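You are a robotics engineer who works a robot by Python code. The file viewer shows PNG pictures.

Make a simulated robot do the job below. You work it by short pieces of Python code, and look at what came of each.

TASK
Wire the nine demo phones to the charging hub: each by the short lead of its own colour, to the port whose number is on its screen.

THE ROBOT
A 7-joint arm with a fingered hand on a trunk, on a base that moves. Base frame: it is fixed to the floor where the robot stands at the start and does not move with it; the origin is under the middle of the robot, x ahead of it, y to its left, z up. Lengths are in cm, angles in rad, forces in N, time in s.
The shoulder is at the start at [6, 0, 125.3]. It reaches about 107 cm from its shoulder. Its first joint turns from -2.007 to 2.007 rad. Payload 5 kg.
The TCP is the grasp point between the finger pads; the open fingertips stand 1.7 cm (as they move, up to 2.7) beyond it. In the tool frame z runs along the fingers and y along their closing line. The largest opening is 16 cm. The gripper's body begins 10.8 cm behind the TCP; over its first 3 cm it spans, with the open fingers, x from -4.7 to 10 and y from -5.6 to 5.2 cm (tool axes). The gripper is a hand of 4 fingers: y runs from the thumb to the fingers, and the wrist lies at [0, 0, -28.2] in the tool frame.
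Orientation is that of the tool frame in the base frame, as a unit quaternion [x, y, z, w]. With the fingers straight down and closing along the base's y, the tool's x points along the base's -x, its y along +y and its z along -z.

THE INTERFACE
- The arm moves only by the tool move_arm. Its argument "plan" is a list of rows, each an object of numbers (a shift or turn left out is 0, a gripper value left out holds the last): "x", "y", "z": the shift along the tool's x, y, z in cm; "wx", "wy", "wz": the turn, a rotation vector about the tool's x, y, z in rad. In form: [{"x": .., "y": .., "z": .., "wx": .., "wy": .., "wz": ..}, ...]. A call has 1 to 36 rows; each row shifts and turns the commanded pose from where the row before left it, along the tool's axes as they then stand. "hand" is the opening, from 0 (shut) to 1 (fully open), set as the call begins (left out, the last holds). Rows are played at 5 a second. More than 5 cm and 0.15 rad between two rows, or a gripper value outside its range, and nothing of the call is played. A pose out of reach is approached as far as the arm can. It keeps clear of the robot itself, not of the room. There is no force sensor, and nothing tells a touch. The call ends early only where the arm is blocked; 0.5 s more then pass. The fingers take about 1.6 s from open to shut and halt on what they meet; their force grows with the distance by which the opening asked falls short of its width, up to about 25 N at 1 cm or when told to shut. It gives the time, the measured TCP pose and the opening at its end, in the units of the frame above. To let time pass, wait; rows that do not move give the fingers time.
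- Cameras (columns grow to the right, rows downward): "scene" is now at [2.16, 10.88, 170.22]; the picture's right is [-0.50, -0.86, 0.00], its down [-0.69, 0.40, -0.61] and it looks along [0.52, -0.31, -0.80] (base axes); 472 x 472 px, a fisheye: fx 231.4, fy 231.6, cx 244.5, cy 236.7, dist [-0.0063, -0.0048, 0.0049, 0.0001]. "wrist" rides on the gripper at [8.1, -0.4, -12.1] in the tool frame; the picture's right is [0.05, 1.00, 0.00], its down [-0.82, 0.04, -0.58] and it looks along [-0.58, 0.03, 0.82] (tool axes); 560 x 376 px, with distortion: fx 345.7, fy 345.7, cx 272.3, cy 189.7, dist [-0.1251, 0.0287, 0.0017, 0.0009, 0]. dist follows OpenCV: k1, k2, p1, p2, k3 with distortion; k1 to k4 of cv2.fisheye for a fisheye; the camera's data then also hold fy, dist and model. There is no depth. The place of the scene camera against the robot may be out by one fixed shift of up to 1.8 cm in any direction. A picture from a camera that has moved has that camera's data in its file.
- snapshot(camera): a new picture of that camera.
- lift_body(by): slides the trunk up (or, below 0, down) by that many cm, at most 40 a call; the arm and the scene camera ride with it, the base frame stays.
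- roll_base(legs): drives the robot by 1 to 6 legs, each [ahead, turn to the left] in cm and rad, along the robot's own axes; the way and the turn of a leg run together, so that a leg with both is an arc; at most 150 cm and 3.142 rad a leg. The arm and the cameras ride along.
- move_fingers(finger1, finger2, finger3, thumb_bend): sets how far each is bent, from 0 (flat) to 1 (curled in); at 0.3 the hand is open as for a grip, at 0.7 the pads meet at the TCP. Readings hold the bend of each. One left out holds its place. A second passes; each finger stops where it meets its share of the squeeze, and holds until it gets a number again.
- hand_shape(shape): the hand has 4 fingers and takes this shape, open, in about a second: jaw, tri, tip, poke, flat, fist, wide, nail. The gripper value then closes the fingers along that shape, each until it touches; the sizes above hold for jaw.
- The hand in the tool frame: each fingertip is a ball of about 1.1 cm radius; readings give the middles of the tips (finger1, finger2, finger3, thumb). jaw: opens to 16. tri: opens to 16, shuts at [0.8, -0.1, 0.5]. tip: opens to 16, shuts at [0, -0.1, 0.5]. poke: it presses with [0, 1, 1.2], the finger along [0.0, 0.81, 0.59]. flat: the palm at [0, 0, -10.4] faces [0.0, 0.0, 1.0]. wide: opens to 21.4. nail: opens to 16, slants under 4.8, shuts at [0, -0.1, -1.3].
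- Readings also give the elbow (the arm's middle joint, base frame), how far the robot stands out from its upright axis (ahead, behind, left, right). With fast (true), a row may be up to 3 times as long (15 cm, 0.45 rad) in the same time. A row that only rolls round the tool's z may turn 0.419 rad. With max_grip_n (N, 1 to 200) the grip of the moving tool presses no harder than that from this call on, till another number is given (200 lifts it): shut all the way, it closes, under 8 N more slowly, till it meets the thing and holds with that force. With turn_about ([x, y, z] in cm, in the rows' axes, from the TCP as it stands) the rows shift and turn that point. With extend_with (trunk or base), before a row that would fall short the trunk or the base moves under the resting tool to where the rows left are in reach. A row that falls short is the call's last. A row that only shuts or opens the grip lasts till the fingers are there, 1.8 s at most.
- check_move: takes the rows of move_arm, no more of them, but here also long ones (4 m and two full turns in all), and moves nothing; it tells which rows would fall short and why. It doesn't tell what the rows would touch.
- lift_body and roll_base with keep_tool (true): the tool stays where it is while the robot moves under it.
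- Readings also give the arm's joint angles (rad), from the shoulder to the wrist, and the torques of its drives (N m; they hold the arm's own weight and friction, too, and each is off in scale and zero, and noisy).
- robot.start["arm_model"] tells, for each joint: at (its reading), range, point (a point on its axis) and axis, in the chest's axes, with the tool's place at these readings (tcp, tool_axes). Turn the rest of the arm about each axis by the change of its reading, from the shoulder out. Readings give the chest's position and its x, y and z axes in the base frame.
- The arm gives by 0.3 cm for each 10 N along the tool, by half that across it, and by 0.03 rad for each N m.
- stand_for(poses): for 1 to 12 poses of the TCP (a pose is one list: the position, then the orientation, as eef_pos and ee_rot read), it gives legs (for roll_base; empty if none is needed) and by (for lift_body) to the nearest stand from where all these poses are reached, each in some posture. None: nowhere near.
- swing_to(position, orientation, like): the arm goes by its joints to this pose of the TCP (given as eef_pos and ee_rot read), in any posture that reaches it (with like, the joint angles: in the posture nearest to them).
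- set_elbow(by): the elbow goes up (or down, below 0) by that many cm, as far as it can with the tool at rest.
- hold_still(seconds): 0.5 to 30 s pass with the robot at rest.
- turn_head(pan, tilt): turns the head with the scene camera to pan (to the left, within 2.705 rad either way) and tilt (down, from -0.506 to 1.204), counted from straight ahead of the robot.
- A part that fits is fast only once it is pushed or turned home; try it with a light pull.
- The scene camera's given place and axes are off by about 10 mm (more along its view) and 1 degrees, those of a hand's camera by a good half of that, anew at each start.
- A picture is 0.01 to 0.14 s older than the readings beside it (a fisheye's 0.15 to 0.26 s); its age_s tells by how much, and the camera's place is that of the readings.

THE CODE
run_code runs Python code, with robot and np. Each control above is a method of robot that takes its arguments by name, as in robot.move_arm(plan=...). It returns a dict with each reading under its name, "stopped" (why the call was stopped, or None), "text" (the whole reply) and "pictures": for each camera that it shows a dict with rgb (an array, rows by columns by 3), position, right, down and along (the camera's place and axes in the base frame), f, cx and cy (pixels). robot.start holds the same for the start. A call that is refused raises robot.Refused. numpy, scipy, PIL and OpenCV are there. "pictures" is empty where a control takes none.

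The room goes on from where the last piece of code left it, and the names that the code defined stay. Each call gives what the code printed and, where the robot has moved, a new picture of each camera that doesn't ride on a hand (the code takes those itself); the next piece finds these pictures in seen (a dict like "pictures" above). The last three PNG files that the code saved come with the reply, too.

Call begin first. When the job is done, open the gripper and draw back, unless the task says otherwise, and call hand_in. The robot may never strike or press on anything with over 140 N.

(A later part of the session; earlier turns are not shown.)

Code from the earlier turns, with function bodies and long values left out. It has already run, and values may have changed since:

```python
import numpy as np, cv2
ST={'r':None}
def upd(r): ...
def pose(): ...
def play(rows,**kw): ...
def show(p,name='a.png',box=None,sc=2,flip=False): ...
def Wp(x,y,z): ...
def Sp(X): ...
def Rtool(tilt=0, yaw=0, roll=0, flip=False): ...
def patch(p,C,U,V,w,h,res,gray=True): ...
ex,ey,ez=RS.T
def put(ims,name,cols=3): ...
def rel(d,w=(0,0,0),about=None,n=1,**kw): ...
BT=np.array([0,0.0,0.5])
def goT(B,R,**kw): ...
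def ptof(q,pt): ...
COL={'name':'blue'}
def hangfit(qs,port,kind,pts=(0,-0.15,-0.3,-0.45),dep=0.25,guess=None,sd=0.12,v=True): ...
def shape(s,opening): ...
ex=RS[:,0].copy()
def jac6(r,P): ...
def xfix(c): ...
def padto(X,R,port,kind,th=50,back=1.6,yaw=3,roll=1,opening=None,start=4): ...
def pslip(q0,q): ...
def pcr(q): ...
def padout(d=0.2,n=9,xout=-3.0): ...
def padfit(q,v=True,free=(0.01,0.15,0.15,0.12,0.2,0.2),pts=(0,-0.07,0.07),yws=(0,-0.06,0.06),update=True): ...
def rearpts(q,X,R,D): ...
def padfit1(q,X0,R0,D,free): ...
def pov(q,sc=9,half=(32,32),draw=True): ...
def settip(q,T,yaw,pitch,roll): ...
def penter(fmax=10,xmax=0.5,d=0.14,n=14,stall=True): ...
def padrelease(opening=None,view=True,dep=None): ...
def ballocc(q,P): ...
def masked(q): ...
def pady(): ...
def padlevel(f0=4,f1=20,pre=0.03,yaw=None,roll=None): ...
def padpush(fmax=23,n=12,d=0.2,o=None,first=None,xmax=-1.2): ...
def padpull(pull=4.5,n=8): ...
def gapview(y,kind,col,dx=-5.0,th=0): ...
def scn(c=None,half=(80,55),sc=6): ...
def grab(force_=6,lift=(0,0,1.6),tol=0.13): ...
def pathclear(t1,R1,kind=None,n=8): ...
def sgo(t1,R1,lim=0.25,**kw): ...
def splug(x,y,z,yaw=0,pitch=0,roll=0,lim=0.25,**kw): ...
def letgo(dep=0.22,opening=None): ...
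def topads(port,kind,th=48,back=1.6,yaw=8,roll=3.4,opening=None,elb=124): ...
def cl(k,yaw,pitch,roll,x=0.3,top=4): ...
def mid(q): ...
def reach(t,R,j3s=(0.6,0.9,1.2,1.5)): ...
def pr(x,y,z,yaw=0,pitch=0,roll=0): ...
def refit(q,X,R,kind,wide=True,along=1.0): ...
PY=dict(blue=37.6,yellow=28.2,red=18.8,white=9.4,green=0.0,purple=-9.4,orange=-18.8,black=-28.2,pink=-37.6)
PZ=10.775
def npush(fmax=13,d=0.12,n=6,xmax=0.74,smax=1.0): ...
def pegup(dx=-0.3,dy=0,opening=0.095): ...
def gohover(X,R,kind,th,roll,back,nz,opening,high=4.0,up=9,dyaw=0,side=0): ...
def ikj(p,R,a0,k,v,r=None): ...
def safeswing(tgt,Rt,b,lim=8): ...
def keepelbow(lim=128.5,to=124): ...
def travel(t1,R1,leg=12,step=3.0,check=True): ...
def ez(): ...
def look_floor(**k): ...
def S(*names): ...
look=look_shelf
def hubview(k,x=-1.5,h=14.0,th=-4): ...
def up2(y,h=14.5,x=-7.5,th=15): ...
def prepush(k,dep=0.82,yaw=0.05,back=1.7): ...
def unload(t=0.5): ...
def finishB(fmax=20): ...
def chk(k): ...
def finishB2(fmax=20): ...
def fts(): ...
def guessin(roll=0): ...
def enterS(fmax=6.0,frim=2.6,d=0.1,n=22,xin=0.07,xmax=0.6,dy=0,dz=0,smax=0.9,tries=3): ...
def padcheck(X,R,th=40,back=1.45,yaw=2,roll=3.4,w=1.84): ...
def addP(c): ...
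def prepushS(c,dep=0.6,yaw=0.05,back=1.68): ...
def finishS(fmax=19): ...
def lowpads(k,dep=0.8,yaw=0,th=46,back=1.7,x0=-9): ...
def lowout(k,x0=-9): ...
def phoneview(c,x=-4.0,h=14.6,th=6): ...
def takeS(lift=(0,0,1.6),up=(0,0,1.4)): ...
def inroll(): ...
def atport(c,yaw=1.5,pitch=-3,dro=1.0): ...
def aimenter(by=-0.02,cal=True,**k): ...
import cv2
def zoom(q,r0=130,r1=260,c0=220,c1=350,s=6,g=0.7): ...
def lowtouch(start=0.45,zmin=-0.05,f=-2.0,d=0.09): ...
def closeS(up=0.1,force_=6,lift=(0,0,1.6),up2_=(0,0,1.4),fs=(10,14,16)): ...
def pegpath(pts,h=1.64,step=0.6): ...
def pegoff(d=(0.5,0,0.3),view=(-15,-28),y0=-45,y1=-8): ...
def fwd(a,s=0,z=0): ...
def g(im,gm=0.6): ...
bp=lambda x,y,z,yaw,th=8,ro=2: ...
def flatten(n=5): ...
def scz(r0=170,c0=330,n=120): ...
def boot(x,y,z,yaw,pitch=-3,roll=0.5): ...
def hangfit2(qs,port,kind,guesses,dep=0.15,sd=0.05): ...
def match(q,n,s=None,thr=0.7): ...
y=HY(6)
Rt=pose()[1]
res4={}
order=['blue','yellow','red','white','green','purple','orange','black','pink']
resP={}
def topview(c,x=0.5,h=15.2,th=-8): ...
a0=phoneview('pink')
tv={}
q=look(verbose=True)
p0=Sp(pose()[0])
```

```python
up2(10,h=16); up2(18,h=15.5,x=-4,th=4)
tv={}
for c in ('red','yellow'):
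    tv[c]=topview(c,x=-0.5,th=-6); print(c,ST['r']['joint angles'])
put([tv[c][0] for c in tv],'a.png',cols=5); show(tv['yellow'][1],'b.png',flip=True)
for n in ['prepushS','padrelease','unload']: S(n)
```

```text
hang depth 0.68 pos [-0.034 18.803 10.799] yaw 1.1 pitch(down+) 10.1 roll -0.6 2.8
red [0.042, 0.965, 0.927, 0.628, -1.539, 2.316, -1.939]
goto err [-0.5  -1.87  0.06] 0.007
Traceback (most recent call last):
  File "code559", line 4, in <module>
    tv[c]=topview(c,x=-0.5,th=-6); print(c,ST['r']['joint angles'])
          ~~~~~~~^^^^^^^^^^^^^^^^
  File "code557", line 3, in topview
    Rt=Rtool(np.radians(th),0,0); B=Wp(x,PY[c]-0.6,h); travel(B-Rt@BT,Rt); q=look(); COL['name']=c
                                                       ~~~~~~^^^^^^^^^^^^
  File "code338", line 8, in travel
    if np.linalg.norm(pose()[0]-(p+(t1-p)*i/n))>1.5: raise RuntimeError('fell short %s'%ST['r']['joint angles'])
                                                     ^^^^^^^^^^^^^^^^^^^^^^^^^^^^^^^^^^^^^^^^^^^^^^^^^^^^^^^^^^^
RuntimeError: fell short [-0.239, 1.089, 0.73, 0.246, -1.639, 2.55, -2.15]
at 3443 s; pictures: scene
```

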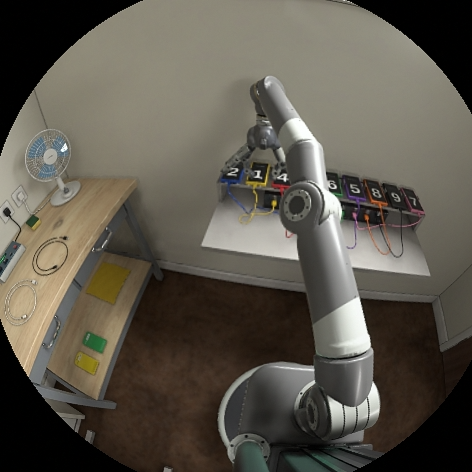

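```python
q=look(); c='yellow'; COL['name']=c; print(ptof(q,BT))
X,R=hangfit([q],(PY[c],PZ),'S',guess=np.array([0.70,0,0,0,0,0.]),dep=0.70,sd=0.3)
C=Wp(-1.0,PY[c],PZ+0.31); im=patch(q,C,-ey,-ex,3.0,4.4,0.007,False)[0].copy(); r=int(1.2/0.007); cv2.line(im,(0,r),(35,r),(0,255,0),1); cv2.line(im,(395,r),(430,r),(0,255,0),1)
put([tv['red'][0],im],'a.png'); show(q,'b.png',flip=True)
rel((-2.5,-0.5,0.5),n=2); goT(Wp(-7,26,16),Rtool(np.radians(12),0,0)); print(ST['r']['joint angles'])
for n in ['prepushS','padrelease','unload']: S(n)
```

```text
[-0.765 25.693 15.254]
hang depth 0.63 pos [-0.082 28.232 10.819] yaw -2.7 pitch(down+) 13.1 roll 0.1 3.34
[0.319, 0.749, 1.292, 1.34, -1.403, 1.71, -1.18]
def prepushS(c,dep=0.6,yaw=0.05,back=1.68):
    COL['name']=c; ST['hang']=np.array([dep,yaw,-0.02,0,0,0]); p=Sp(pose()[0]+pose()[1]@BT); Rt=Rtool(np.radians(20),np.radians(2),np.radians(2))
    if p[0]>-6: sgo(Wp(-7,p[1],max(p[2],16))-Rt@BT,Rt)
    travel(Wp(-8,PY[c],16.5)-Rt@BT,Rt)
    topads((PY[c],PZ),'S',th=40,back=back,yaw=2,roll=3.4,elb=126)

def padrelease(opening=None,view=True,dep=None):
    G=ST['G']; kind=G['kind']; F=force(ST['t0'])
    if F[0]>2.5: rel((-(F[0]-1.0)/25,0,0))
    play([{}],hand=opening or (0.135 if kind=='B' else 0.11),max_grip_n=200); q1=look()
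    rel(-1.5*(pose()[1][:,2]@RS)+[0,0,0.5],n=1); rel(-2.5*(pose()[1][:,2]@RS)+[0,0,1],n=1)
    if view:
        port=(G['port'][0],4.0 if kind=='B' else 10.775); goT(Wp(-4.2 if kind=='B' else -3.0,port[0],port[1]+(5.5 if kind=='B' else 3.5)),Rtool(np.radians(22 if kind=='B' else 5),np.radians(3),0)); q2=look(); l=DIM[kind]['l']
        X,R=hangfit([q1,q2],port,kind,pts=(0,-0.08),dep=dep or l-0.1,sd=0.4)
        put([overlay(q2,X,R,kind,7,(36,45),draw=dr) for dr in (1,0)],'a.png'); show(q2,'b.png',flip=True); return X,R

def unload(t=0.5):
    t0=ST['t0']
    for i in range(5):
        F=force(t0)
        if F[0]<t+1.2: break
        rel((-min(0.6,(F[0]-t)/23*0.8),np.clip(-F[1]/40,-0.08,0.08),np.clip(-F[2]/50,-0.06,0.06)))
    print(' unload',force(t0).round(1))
at 3445 s; pictures: scene, a.png, b.png
```

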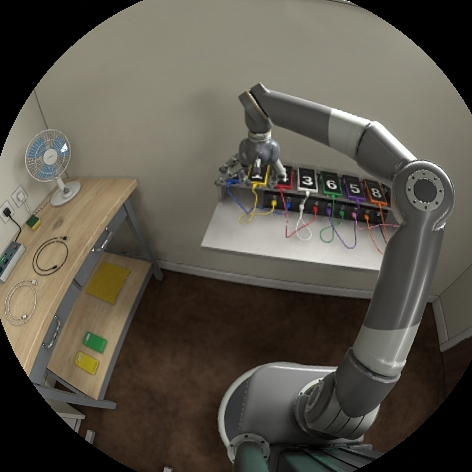

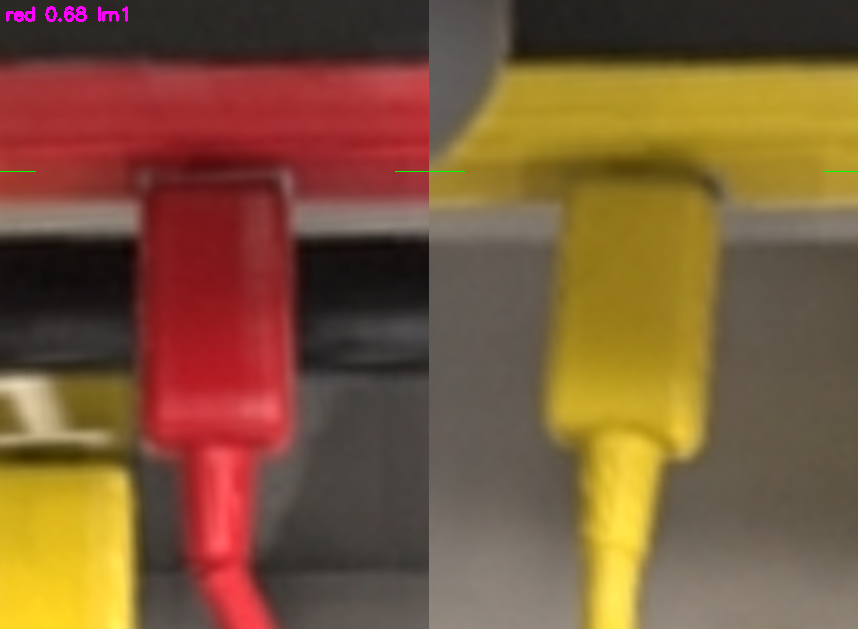

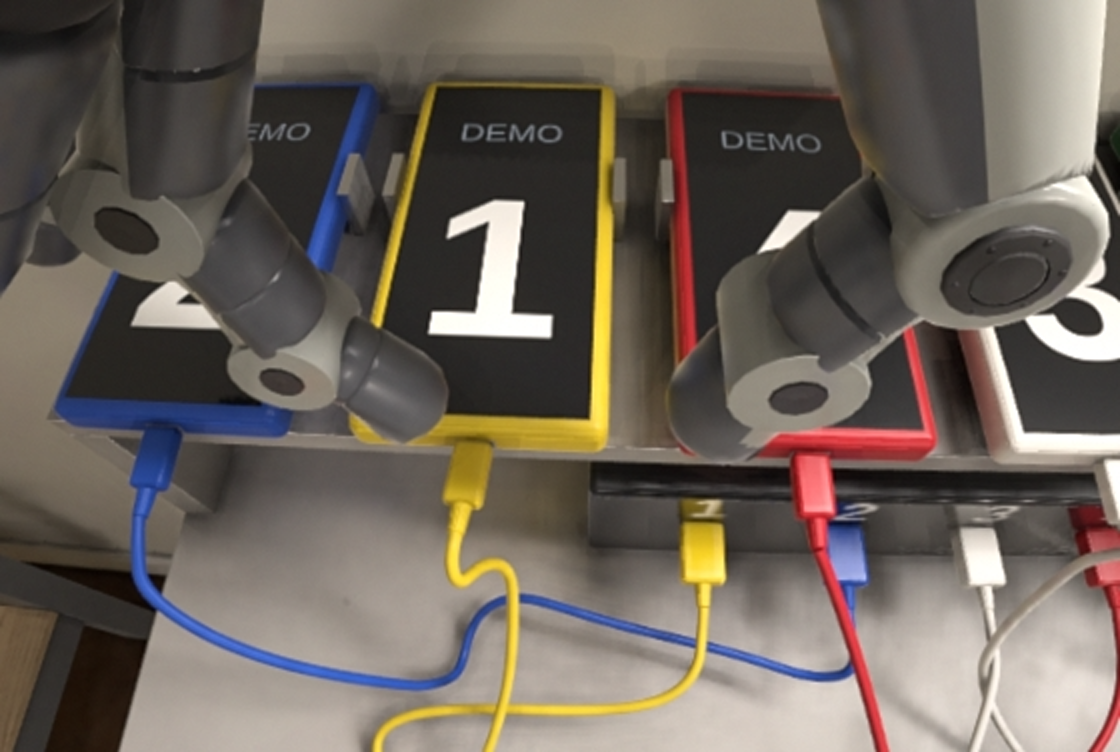

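```python
COL['name']='yellow'; port=(PY['yellow'],PZ); ST['hang']=np.array([0.70,-0.07,0.09,0,0,0])
topads(port,'S',th=40,back=1.66,yaw=1,roll=3.4,elb=126); print(ST['r']['fingertips'])
```

```text
hang depth 0.70 pos [-0.016 28.215 10.795] yaw -3.9 pitch(down+) 7.0 roll -0.1 0.89
[(0.25, 'thtip', 'Pyellow'), (0.49, 'thtip', 'phones'), (0.54, 'f2tip', 'Pyellow'), (0.58, 'f2tip', 'phones')]
pads at [-1.668 28.364 10.953] err [ 0.01 -0.04  0.05] lm 4 F [-1.3 -0.5  2. ] [0.422, 0.737, 1.306, 1.752, -1.784, 1.14, -0.452]
[[2.98, 12.51, -1.53], [-0.02, 1.93, 0.57], [-2.93, 12.28, -1.32], [0.04, -2.16, 0.37]]
at 3452 s; pictures: scene, a.png, b.png
```

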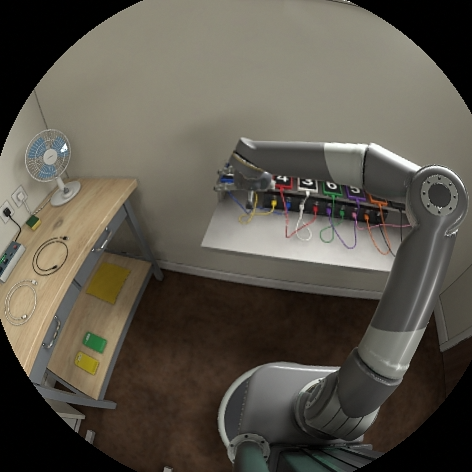

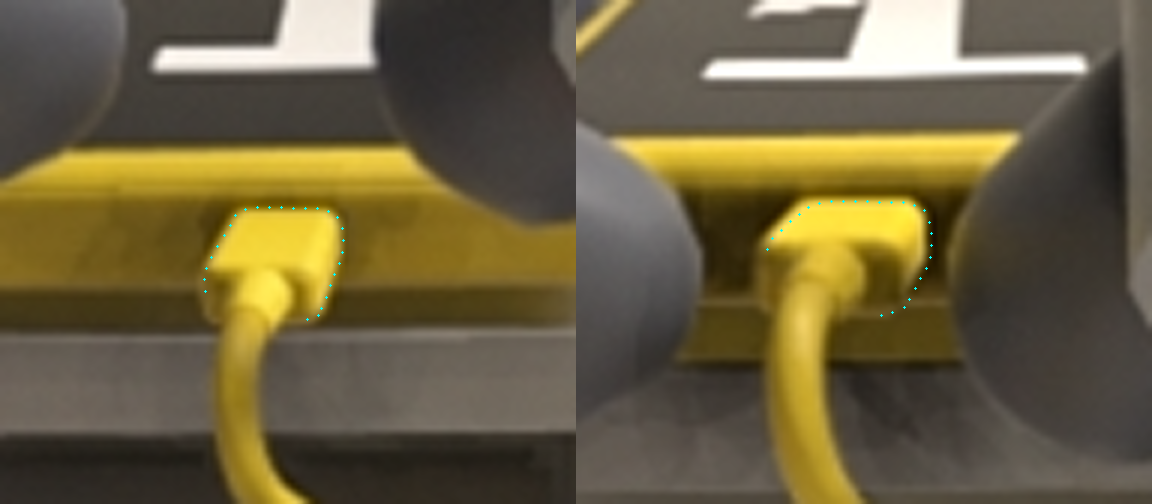

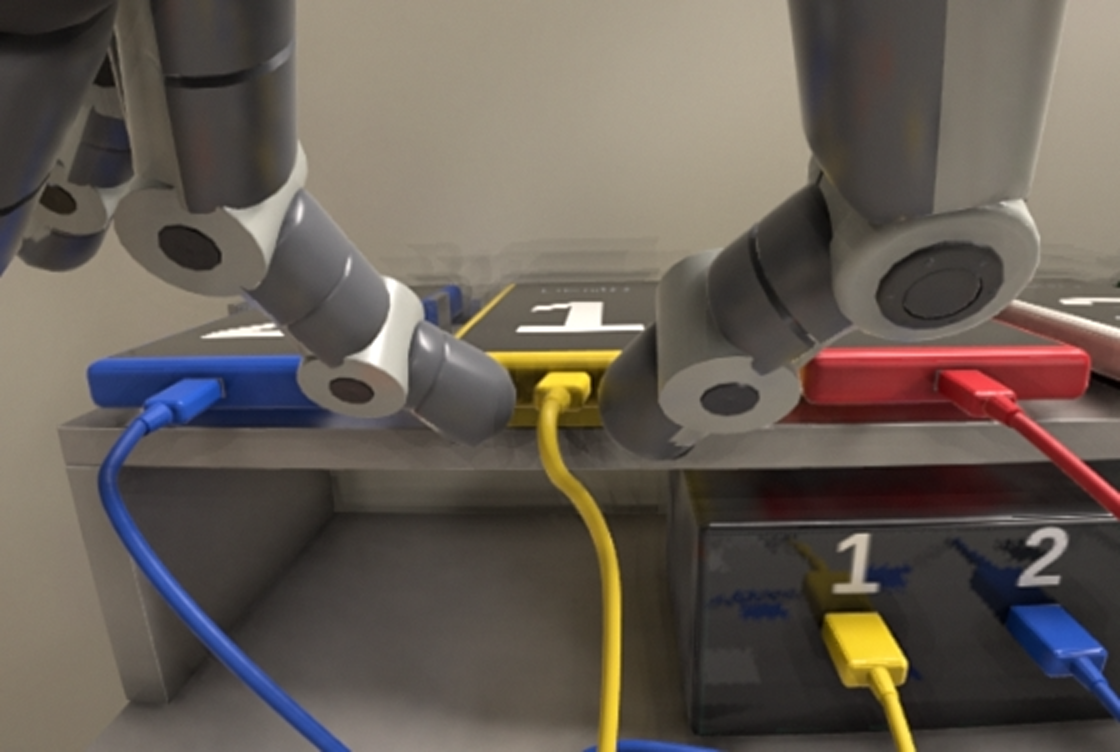

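```python
r_=finishS(17)
```

```text
shut [-1.649 28.338 10.925] 0.54 level [-1.668 28.15  10.764] 0.46 F [-2.5 -0.2 -0.3] [0.01, 0.69, 0.0, 0.69] -0.07
 push lm 3 [-1.489 28.112 10.678] F [ 1.5  1.  -1.4] slip [0.4 0.  1. ] f3 2.61
 push lm 3 [-1.567 28.211 10.82 ] F [ 7.1  2.  -0.1] slip [ 1.5 -0.   1. ] f3 2.76
 push lm 3 [-1.408 28.106 10.715] F [8.7 0.3 0.5] slip [ 1.6 -0.3  1. ] f3 2.61
 push lm 4 [-1.449 28.199 10.688] F [12.7  2.3 -0.2] slip [ 1.6 -0.6  1. ] f3 2.58
 push lm 4 [-1.423 28.194 10.7  ] F [17.4  2.6  0.1] slip [ 1.5 -0.6  1. ] f3 2.58
 unload [ 1.6 -0.7 -0.9]
hang depth 0.70 pos [-0.02  28.208 10.797] yaw 0.3 pitch(down+) 5.2 roll 0.6 1.78
at 3464 s; pictures: scene, c.png, a.png, b.png
```

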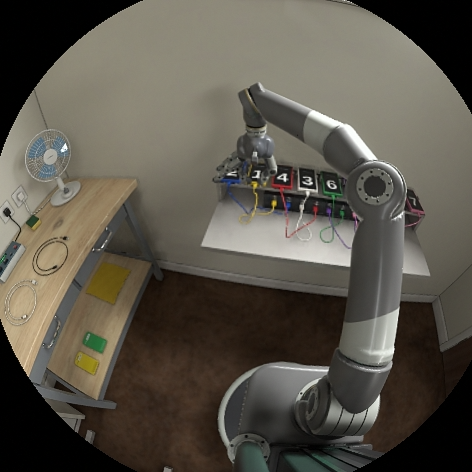

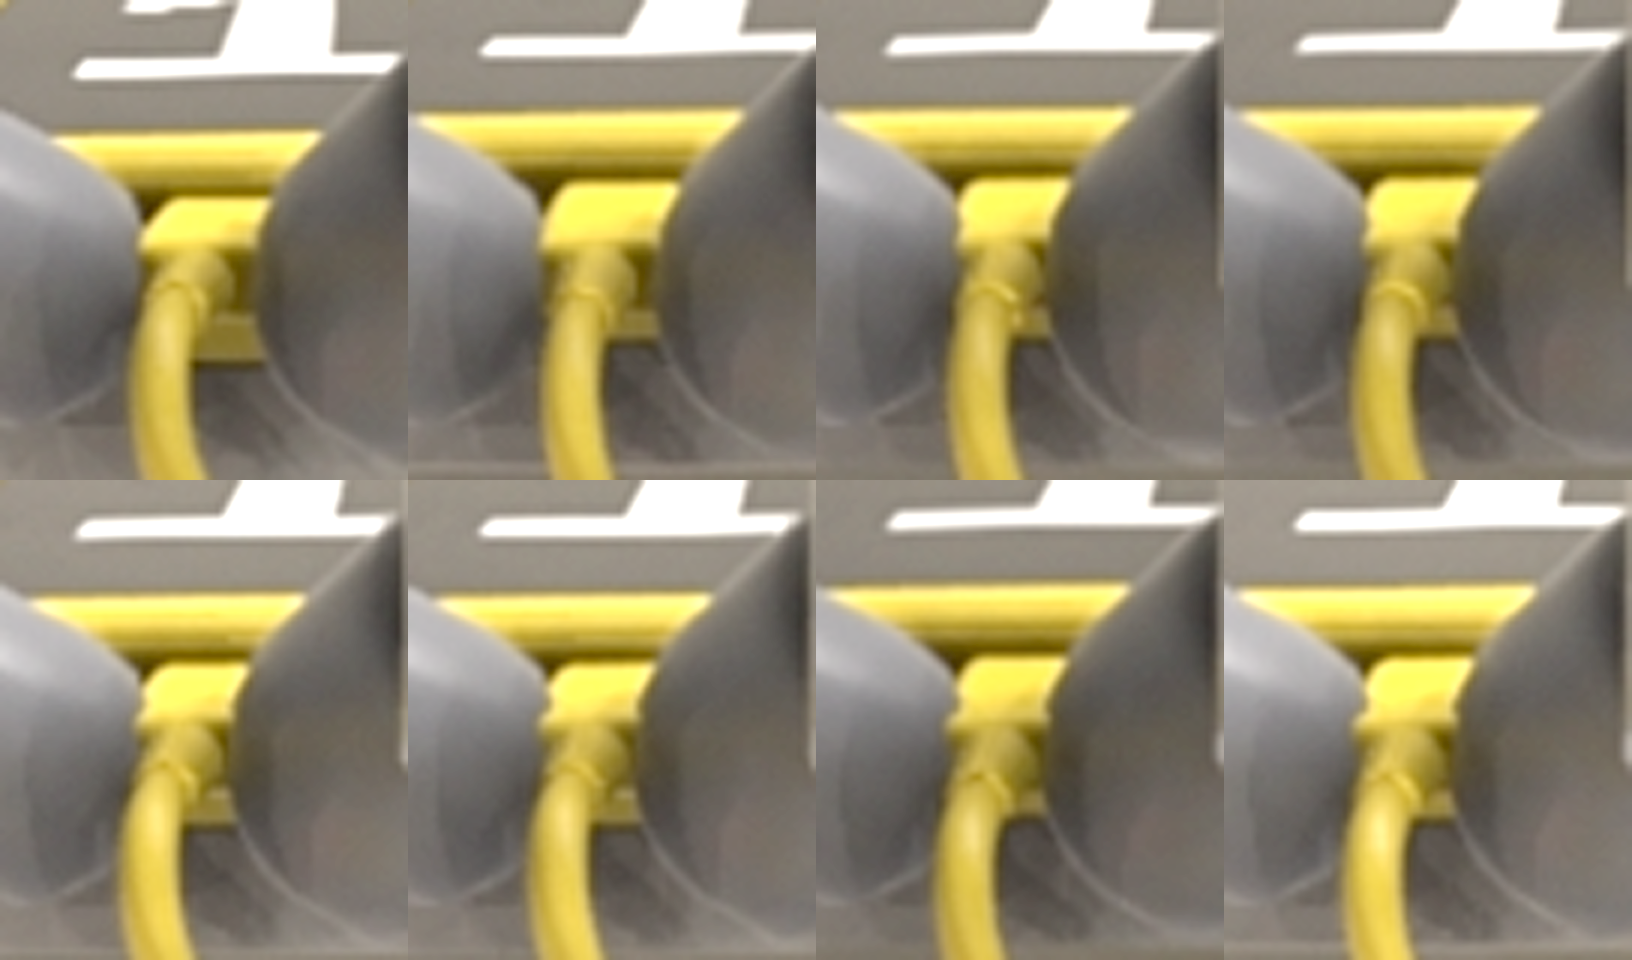

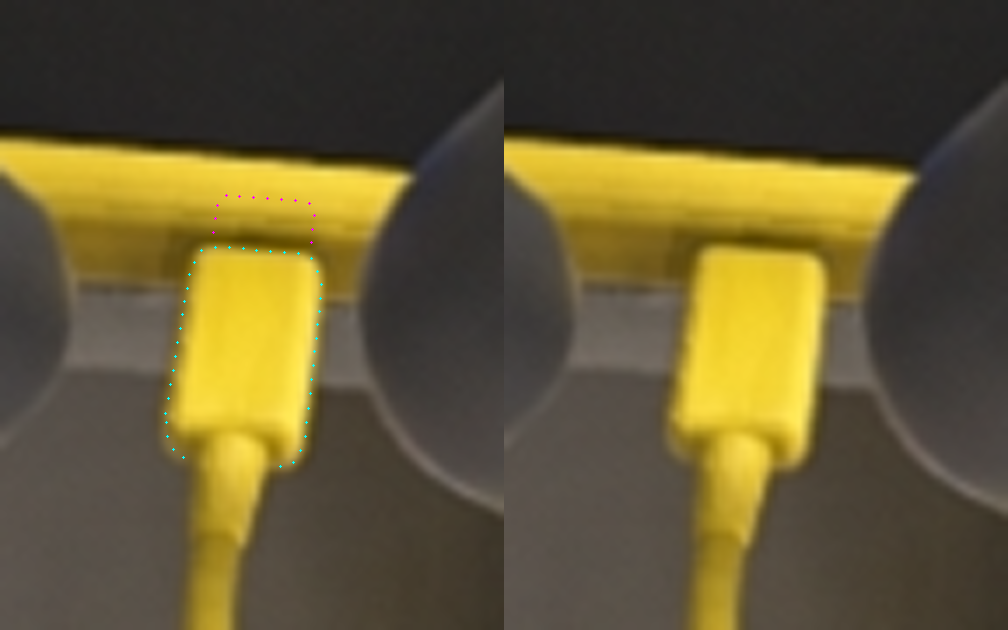

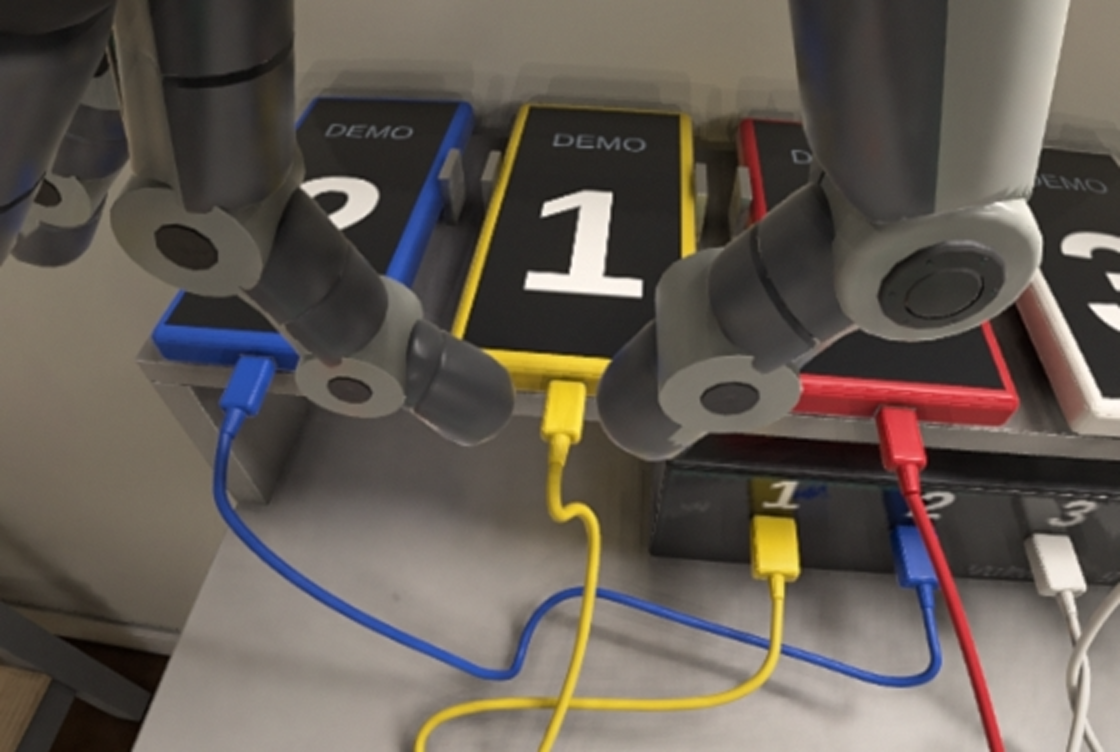

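```python
up2(30,h=15.5); shape('tip',0.3)
fin=[phoneview(c)[0] for c in ('blue','yellow','red')]
up2(21,h=15.5); fin+=[hubview(k)[0] for k in (1,2)]
put(fin,'a.png',cols=5)
up2(15,h=17)
travel(*bp(-20,15,22,0,th=8,ro=0),step=2.5); upd(robot.hand_shape(shape='wide')); qa=look()
travel(*bp(-20,-15,22,0,th=8,ro=0),step=2.5); qb=look()
show(qa,'b.png',flip=True); show(qb,'c.png',flip=True)
```

```text
hang depth 0.70 pos [-0.024 37.606 10.78 ] yaw 1.6 pitch(down+) 2.5 roll 0.3 3.25
hang depth 0.75 pos [ 0.034 28.198 10.777] yaw -0.4 pitch(down+) 1.1 roll -0.5 2.81
hang depth 0.71 pos [-0.015 18.798 10.773] yaw -0.0 pitch(down+) -1.0 roll -0.1 2.06
hang depth 0.90 pos [-0.008 20.797  4.013] yaw 0.4 pitch(down+) 7.0 roll 1.2 4.52
hang depth 0.91 pos [ 0.002 15.598  4.011] yaw 0.5 pitch(down+) 6.9 roll 1.0 5.39
at 3485 s; pictures: scene, a.png, b.png, c.png
```

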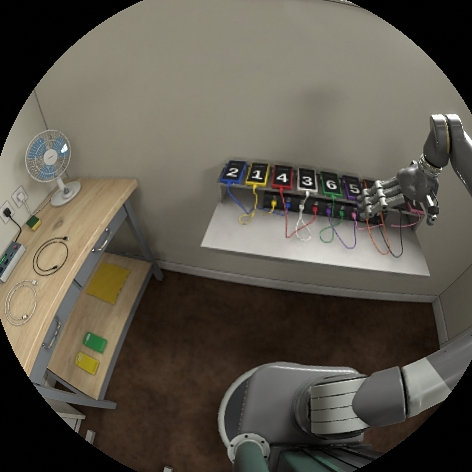

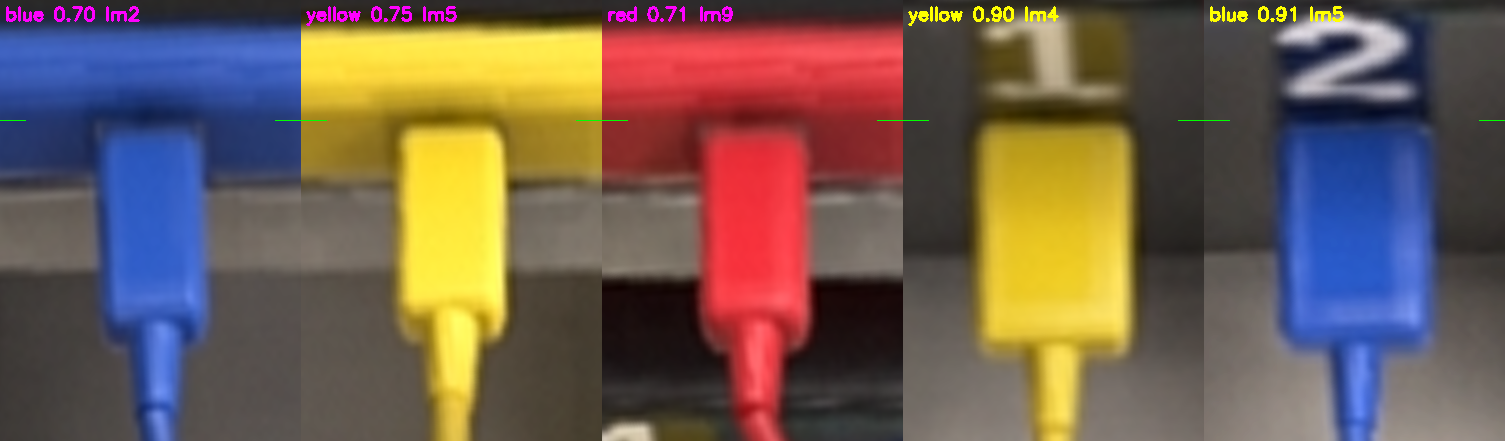

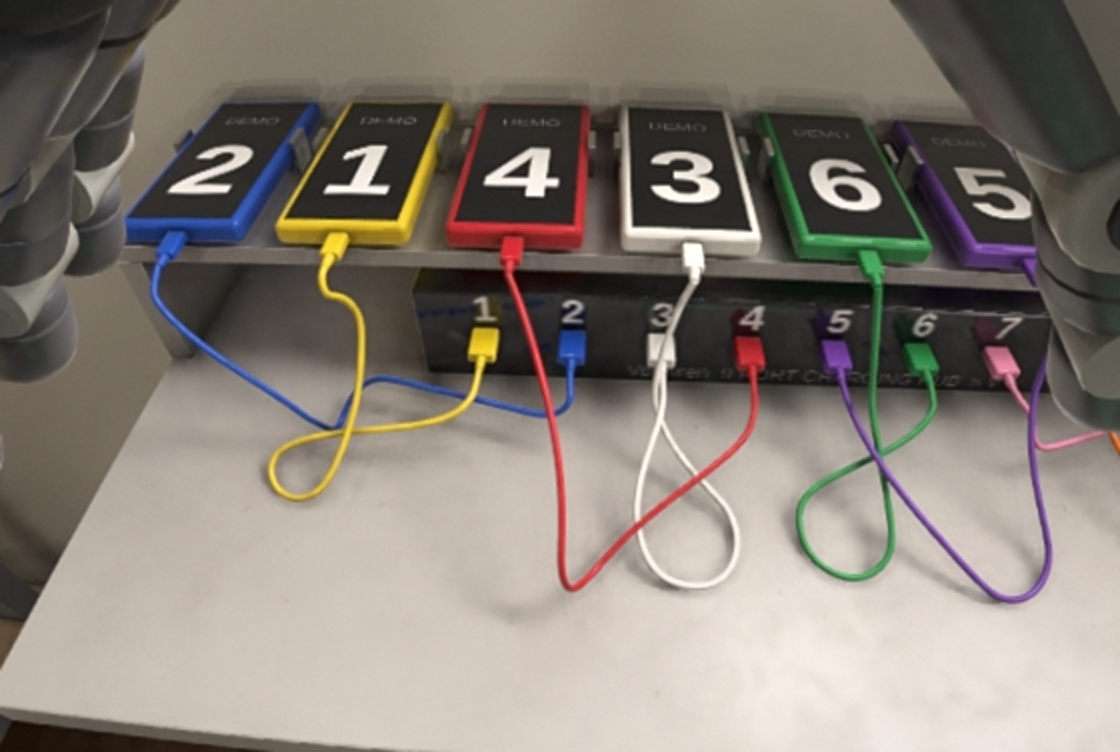

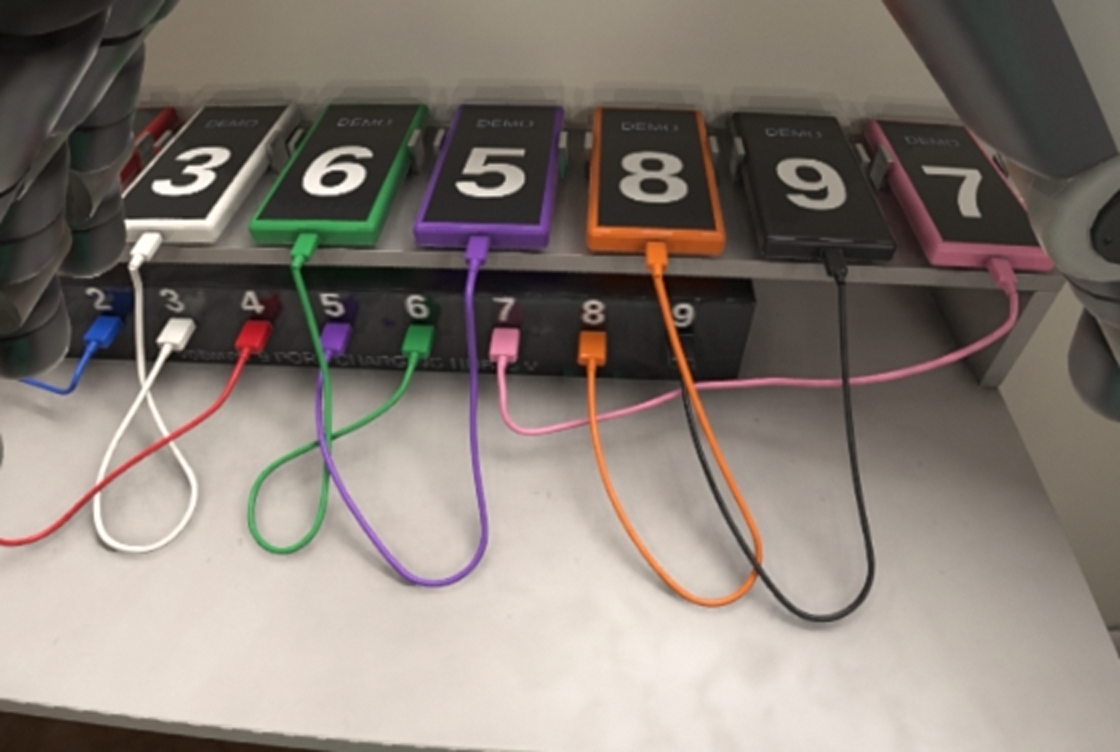

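```python
upd(robot.hand_shape(shape='jaw')); play([{}],hand=1.0,max_grip_n=200)
travel(*bp(-33,-15,28,0,th=8,ro=0),step=2.5); upd(robot.hold_still(seconds=3))
print(Sp(pose()[0]),ST['r']['gripper_width'],ST['r']['joint angles'])
q=look(); show(q,'b.png',flip=True); scz(110,190,260)
put([robot.start['pictures']['scene']['rgb']],'a.png')
```

```text
[-33.146 -15.201  28.051] 15.98 [1.784, 0.972, 2.309, 1.845, -1.66, 2.334, -1.965]
at 3492 s; pictures: scene, b.png, c.png, a.png
```

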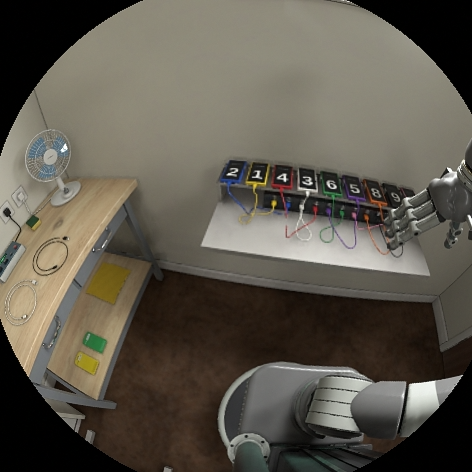

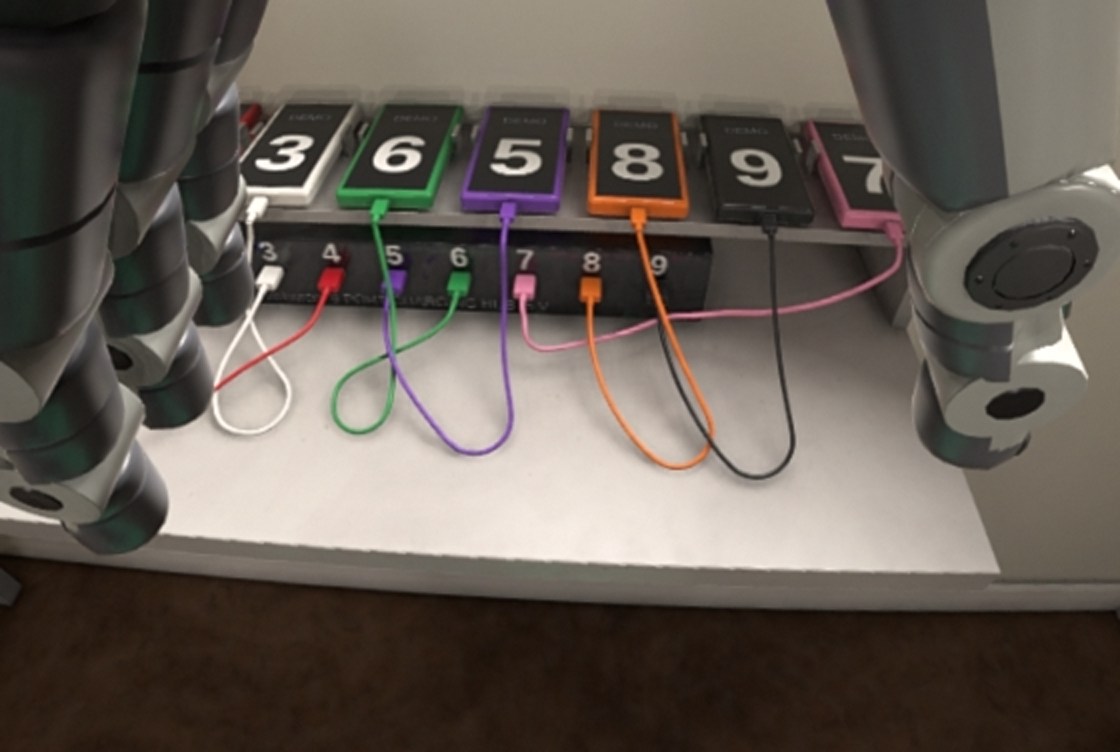

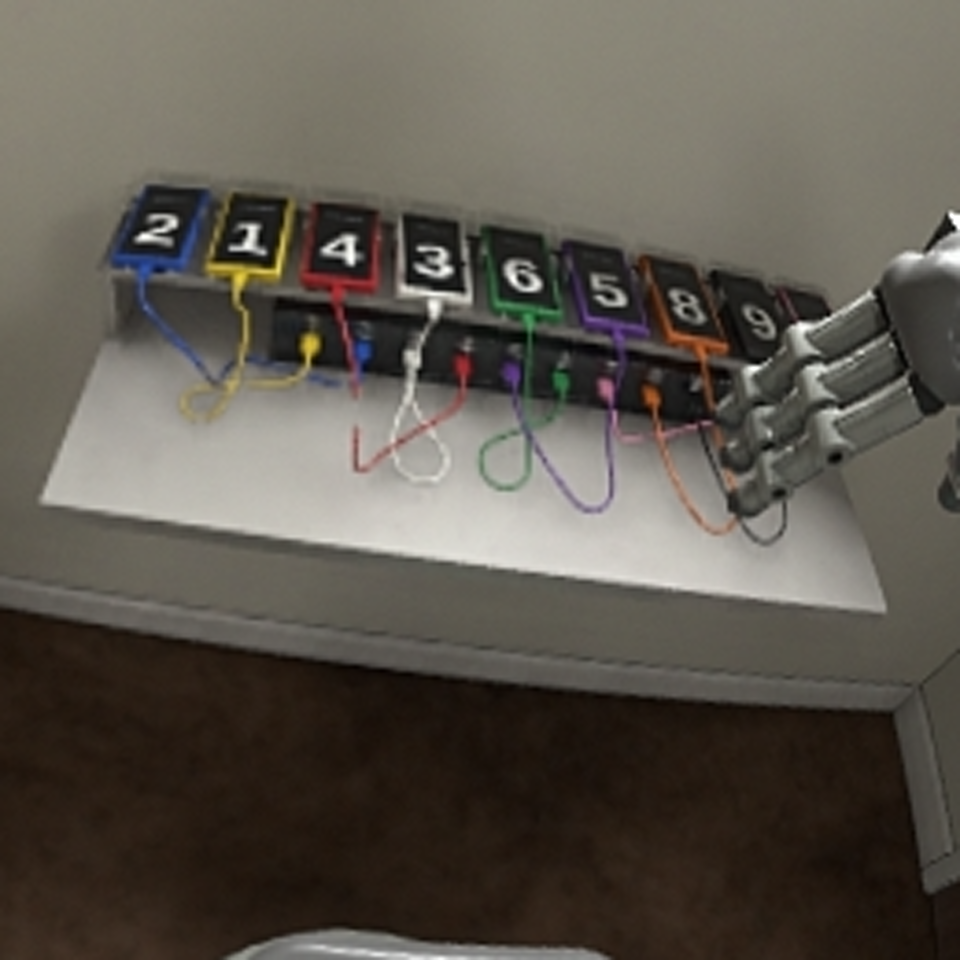

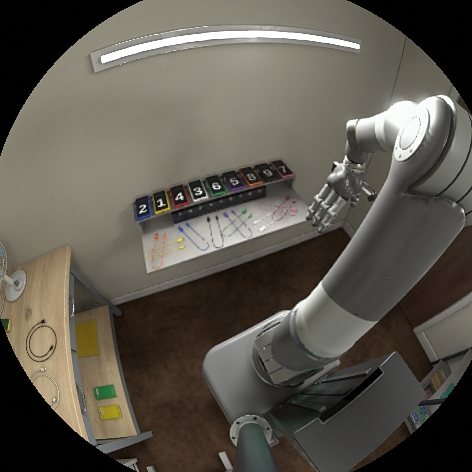

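Request:
hand_in()

```text
Handed in.
```

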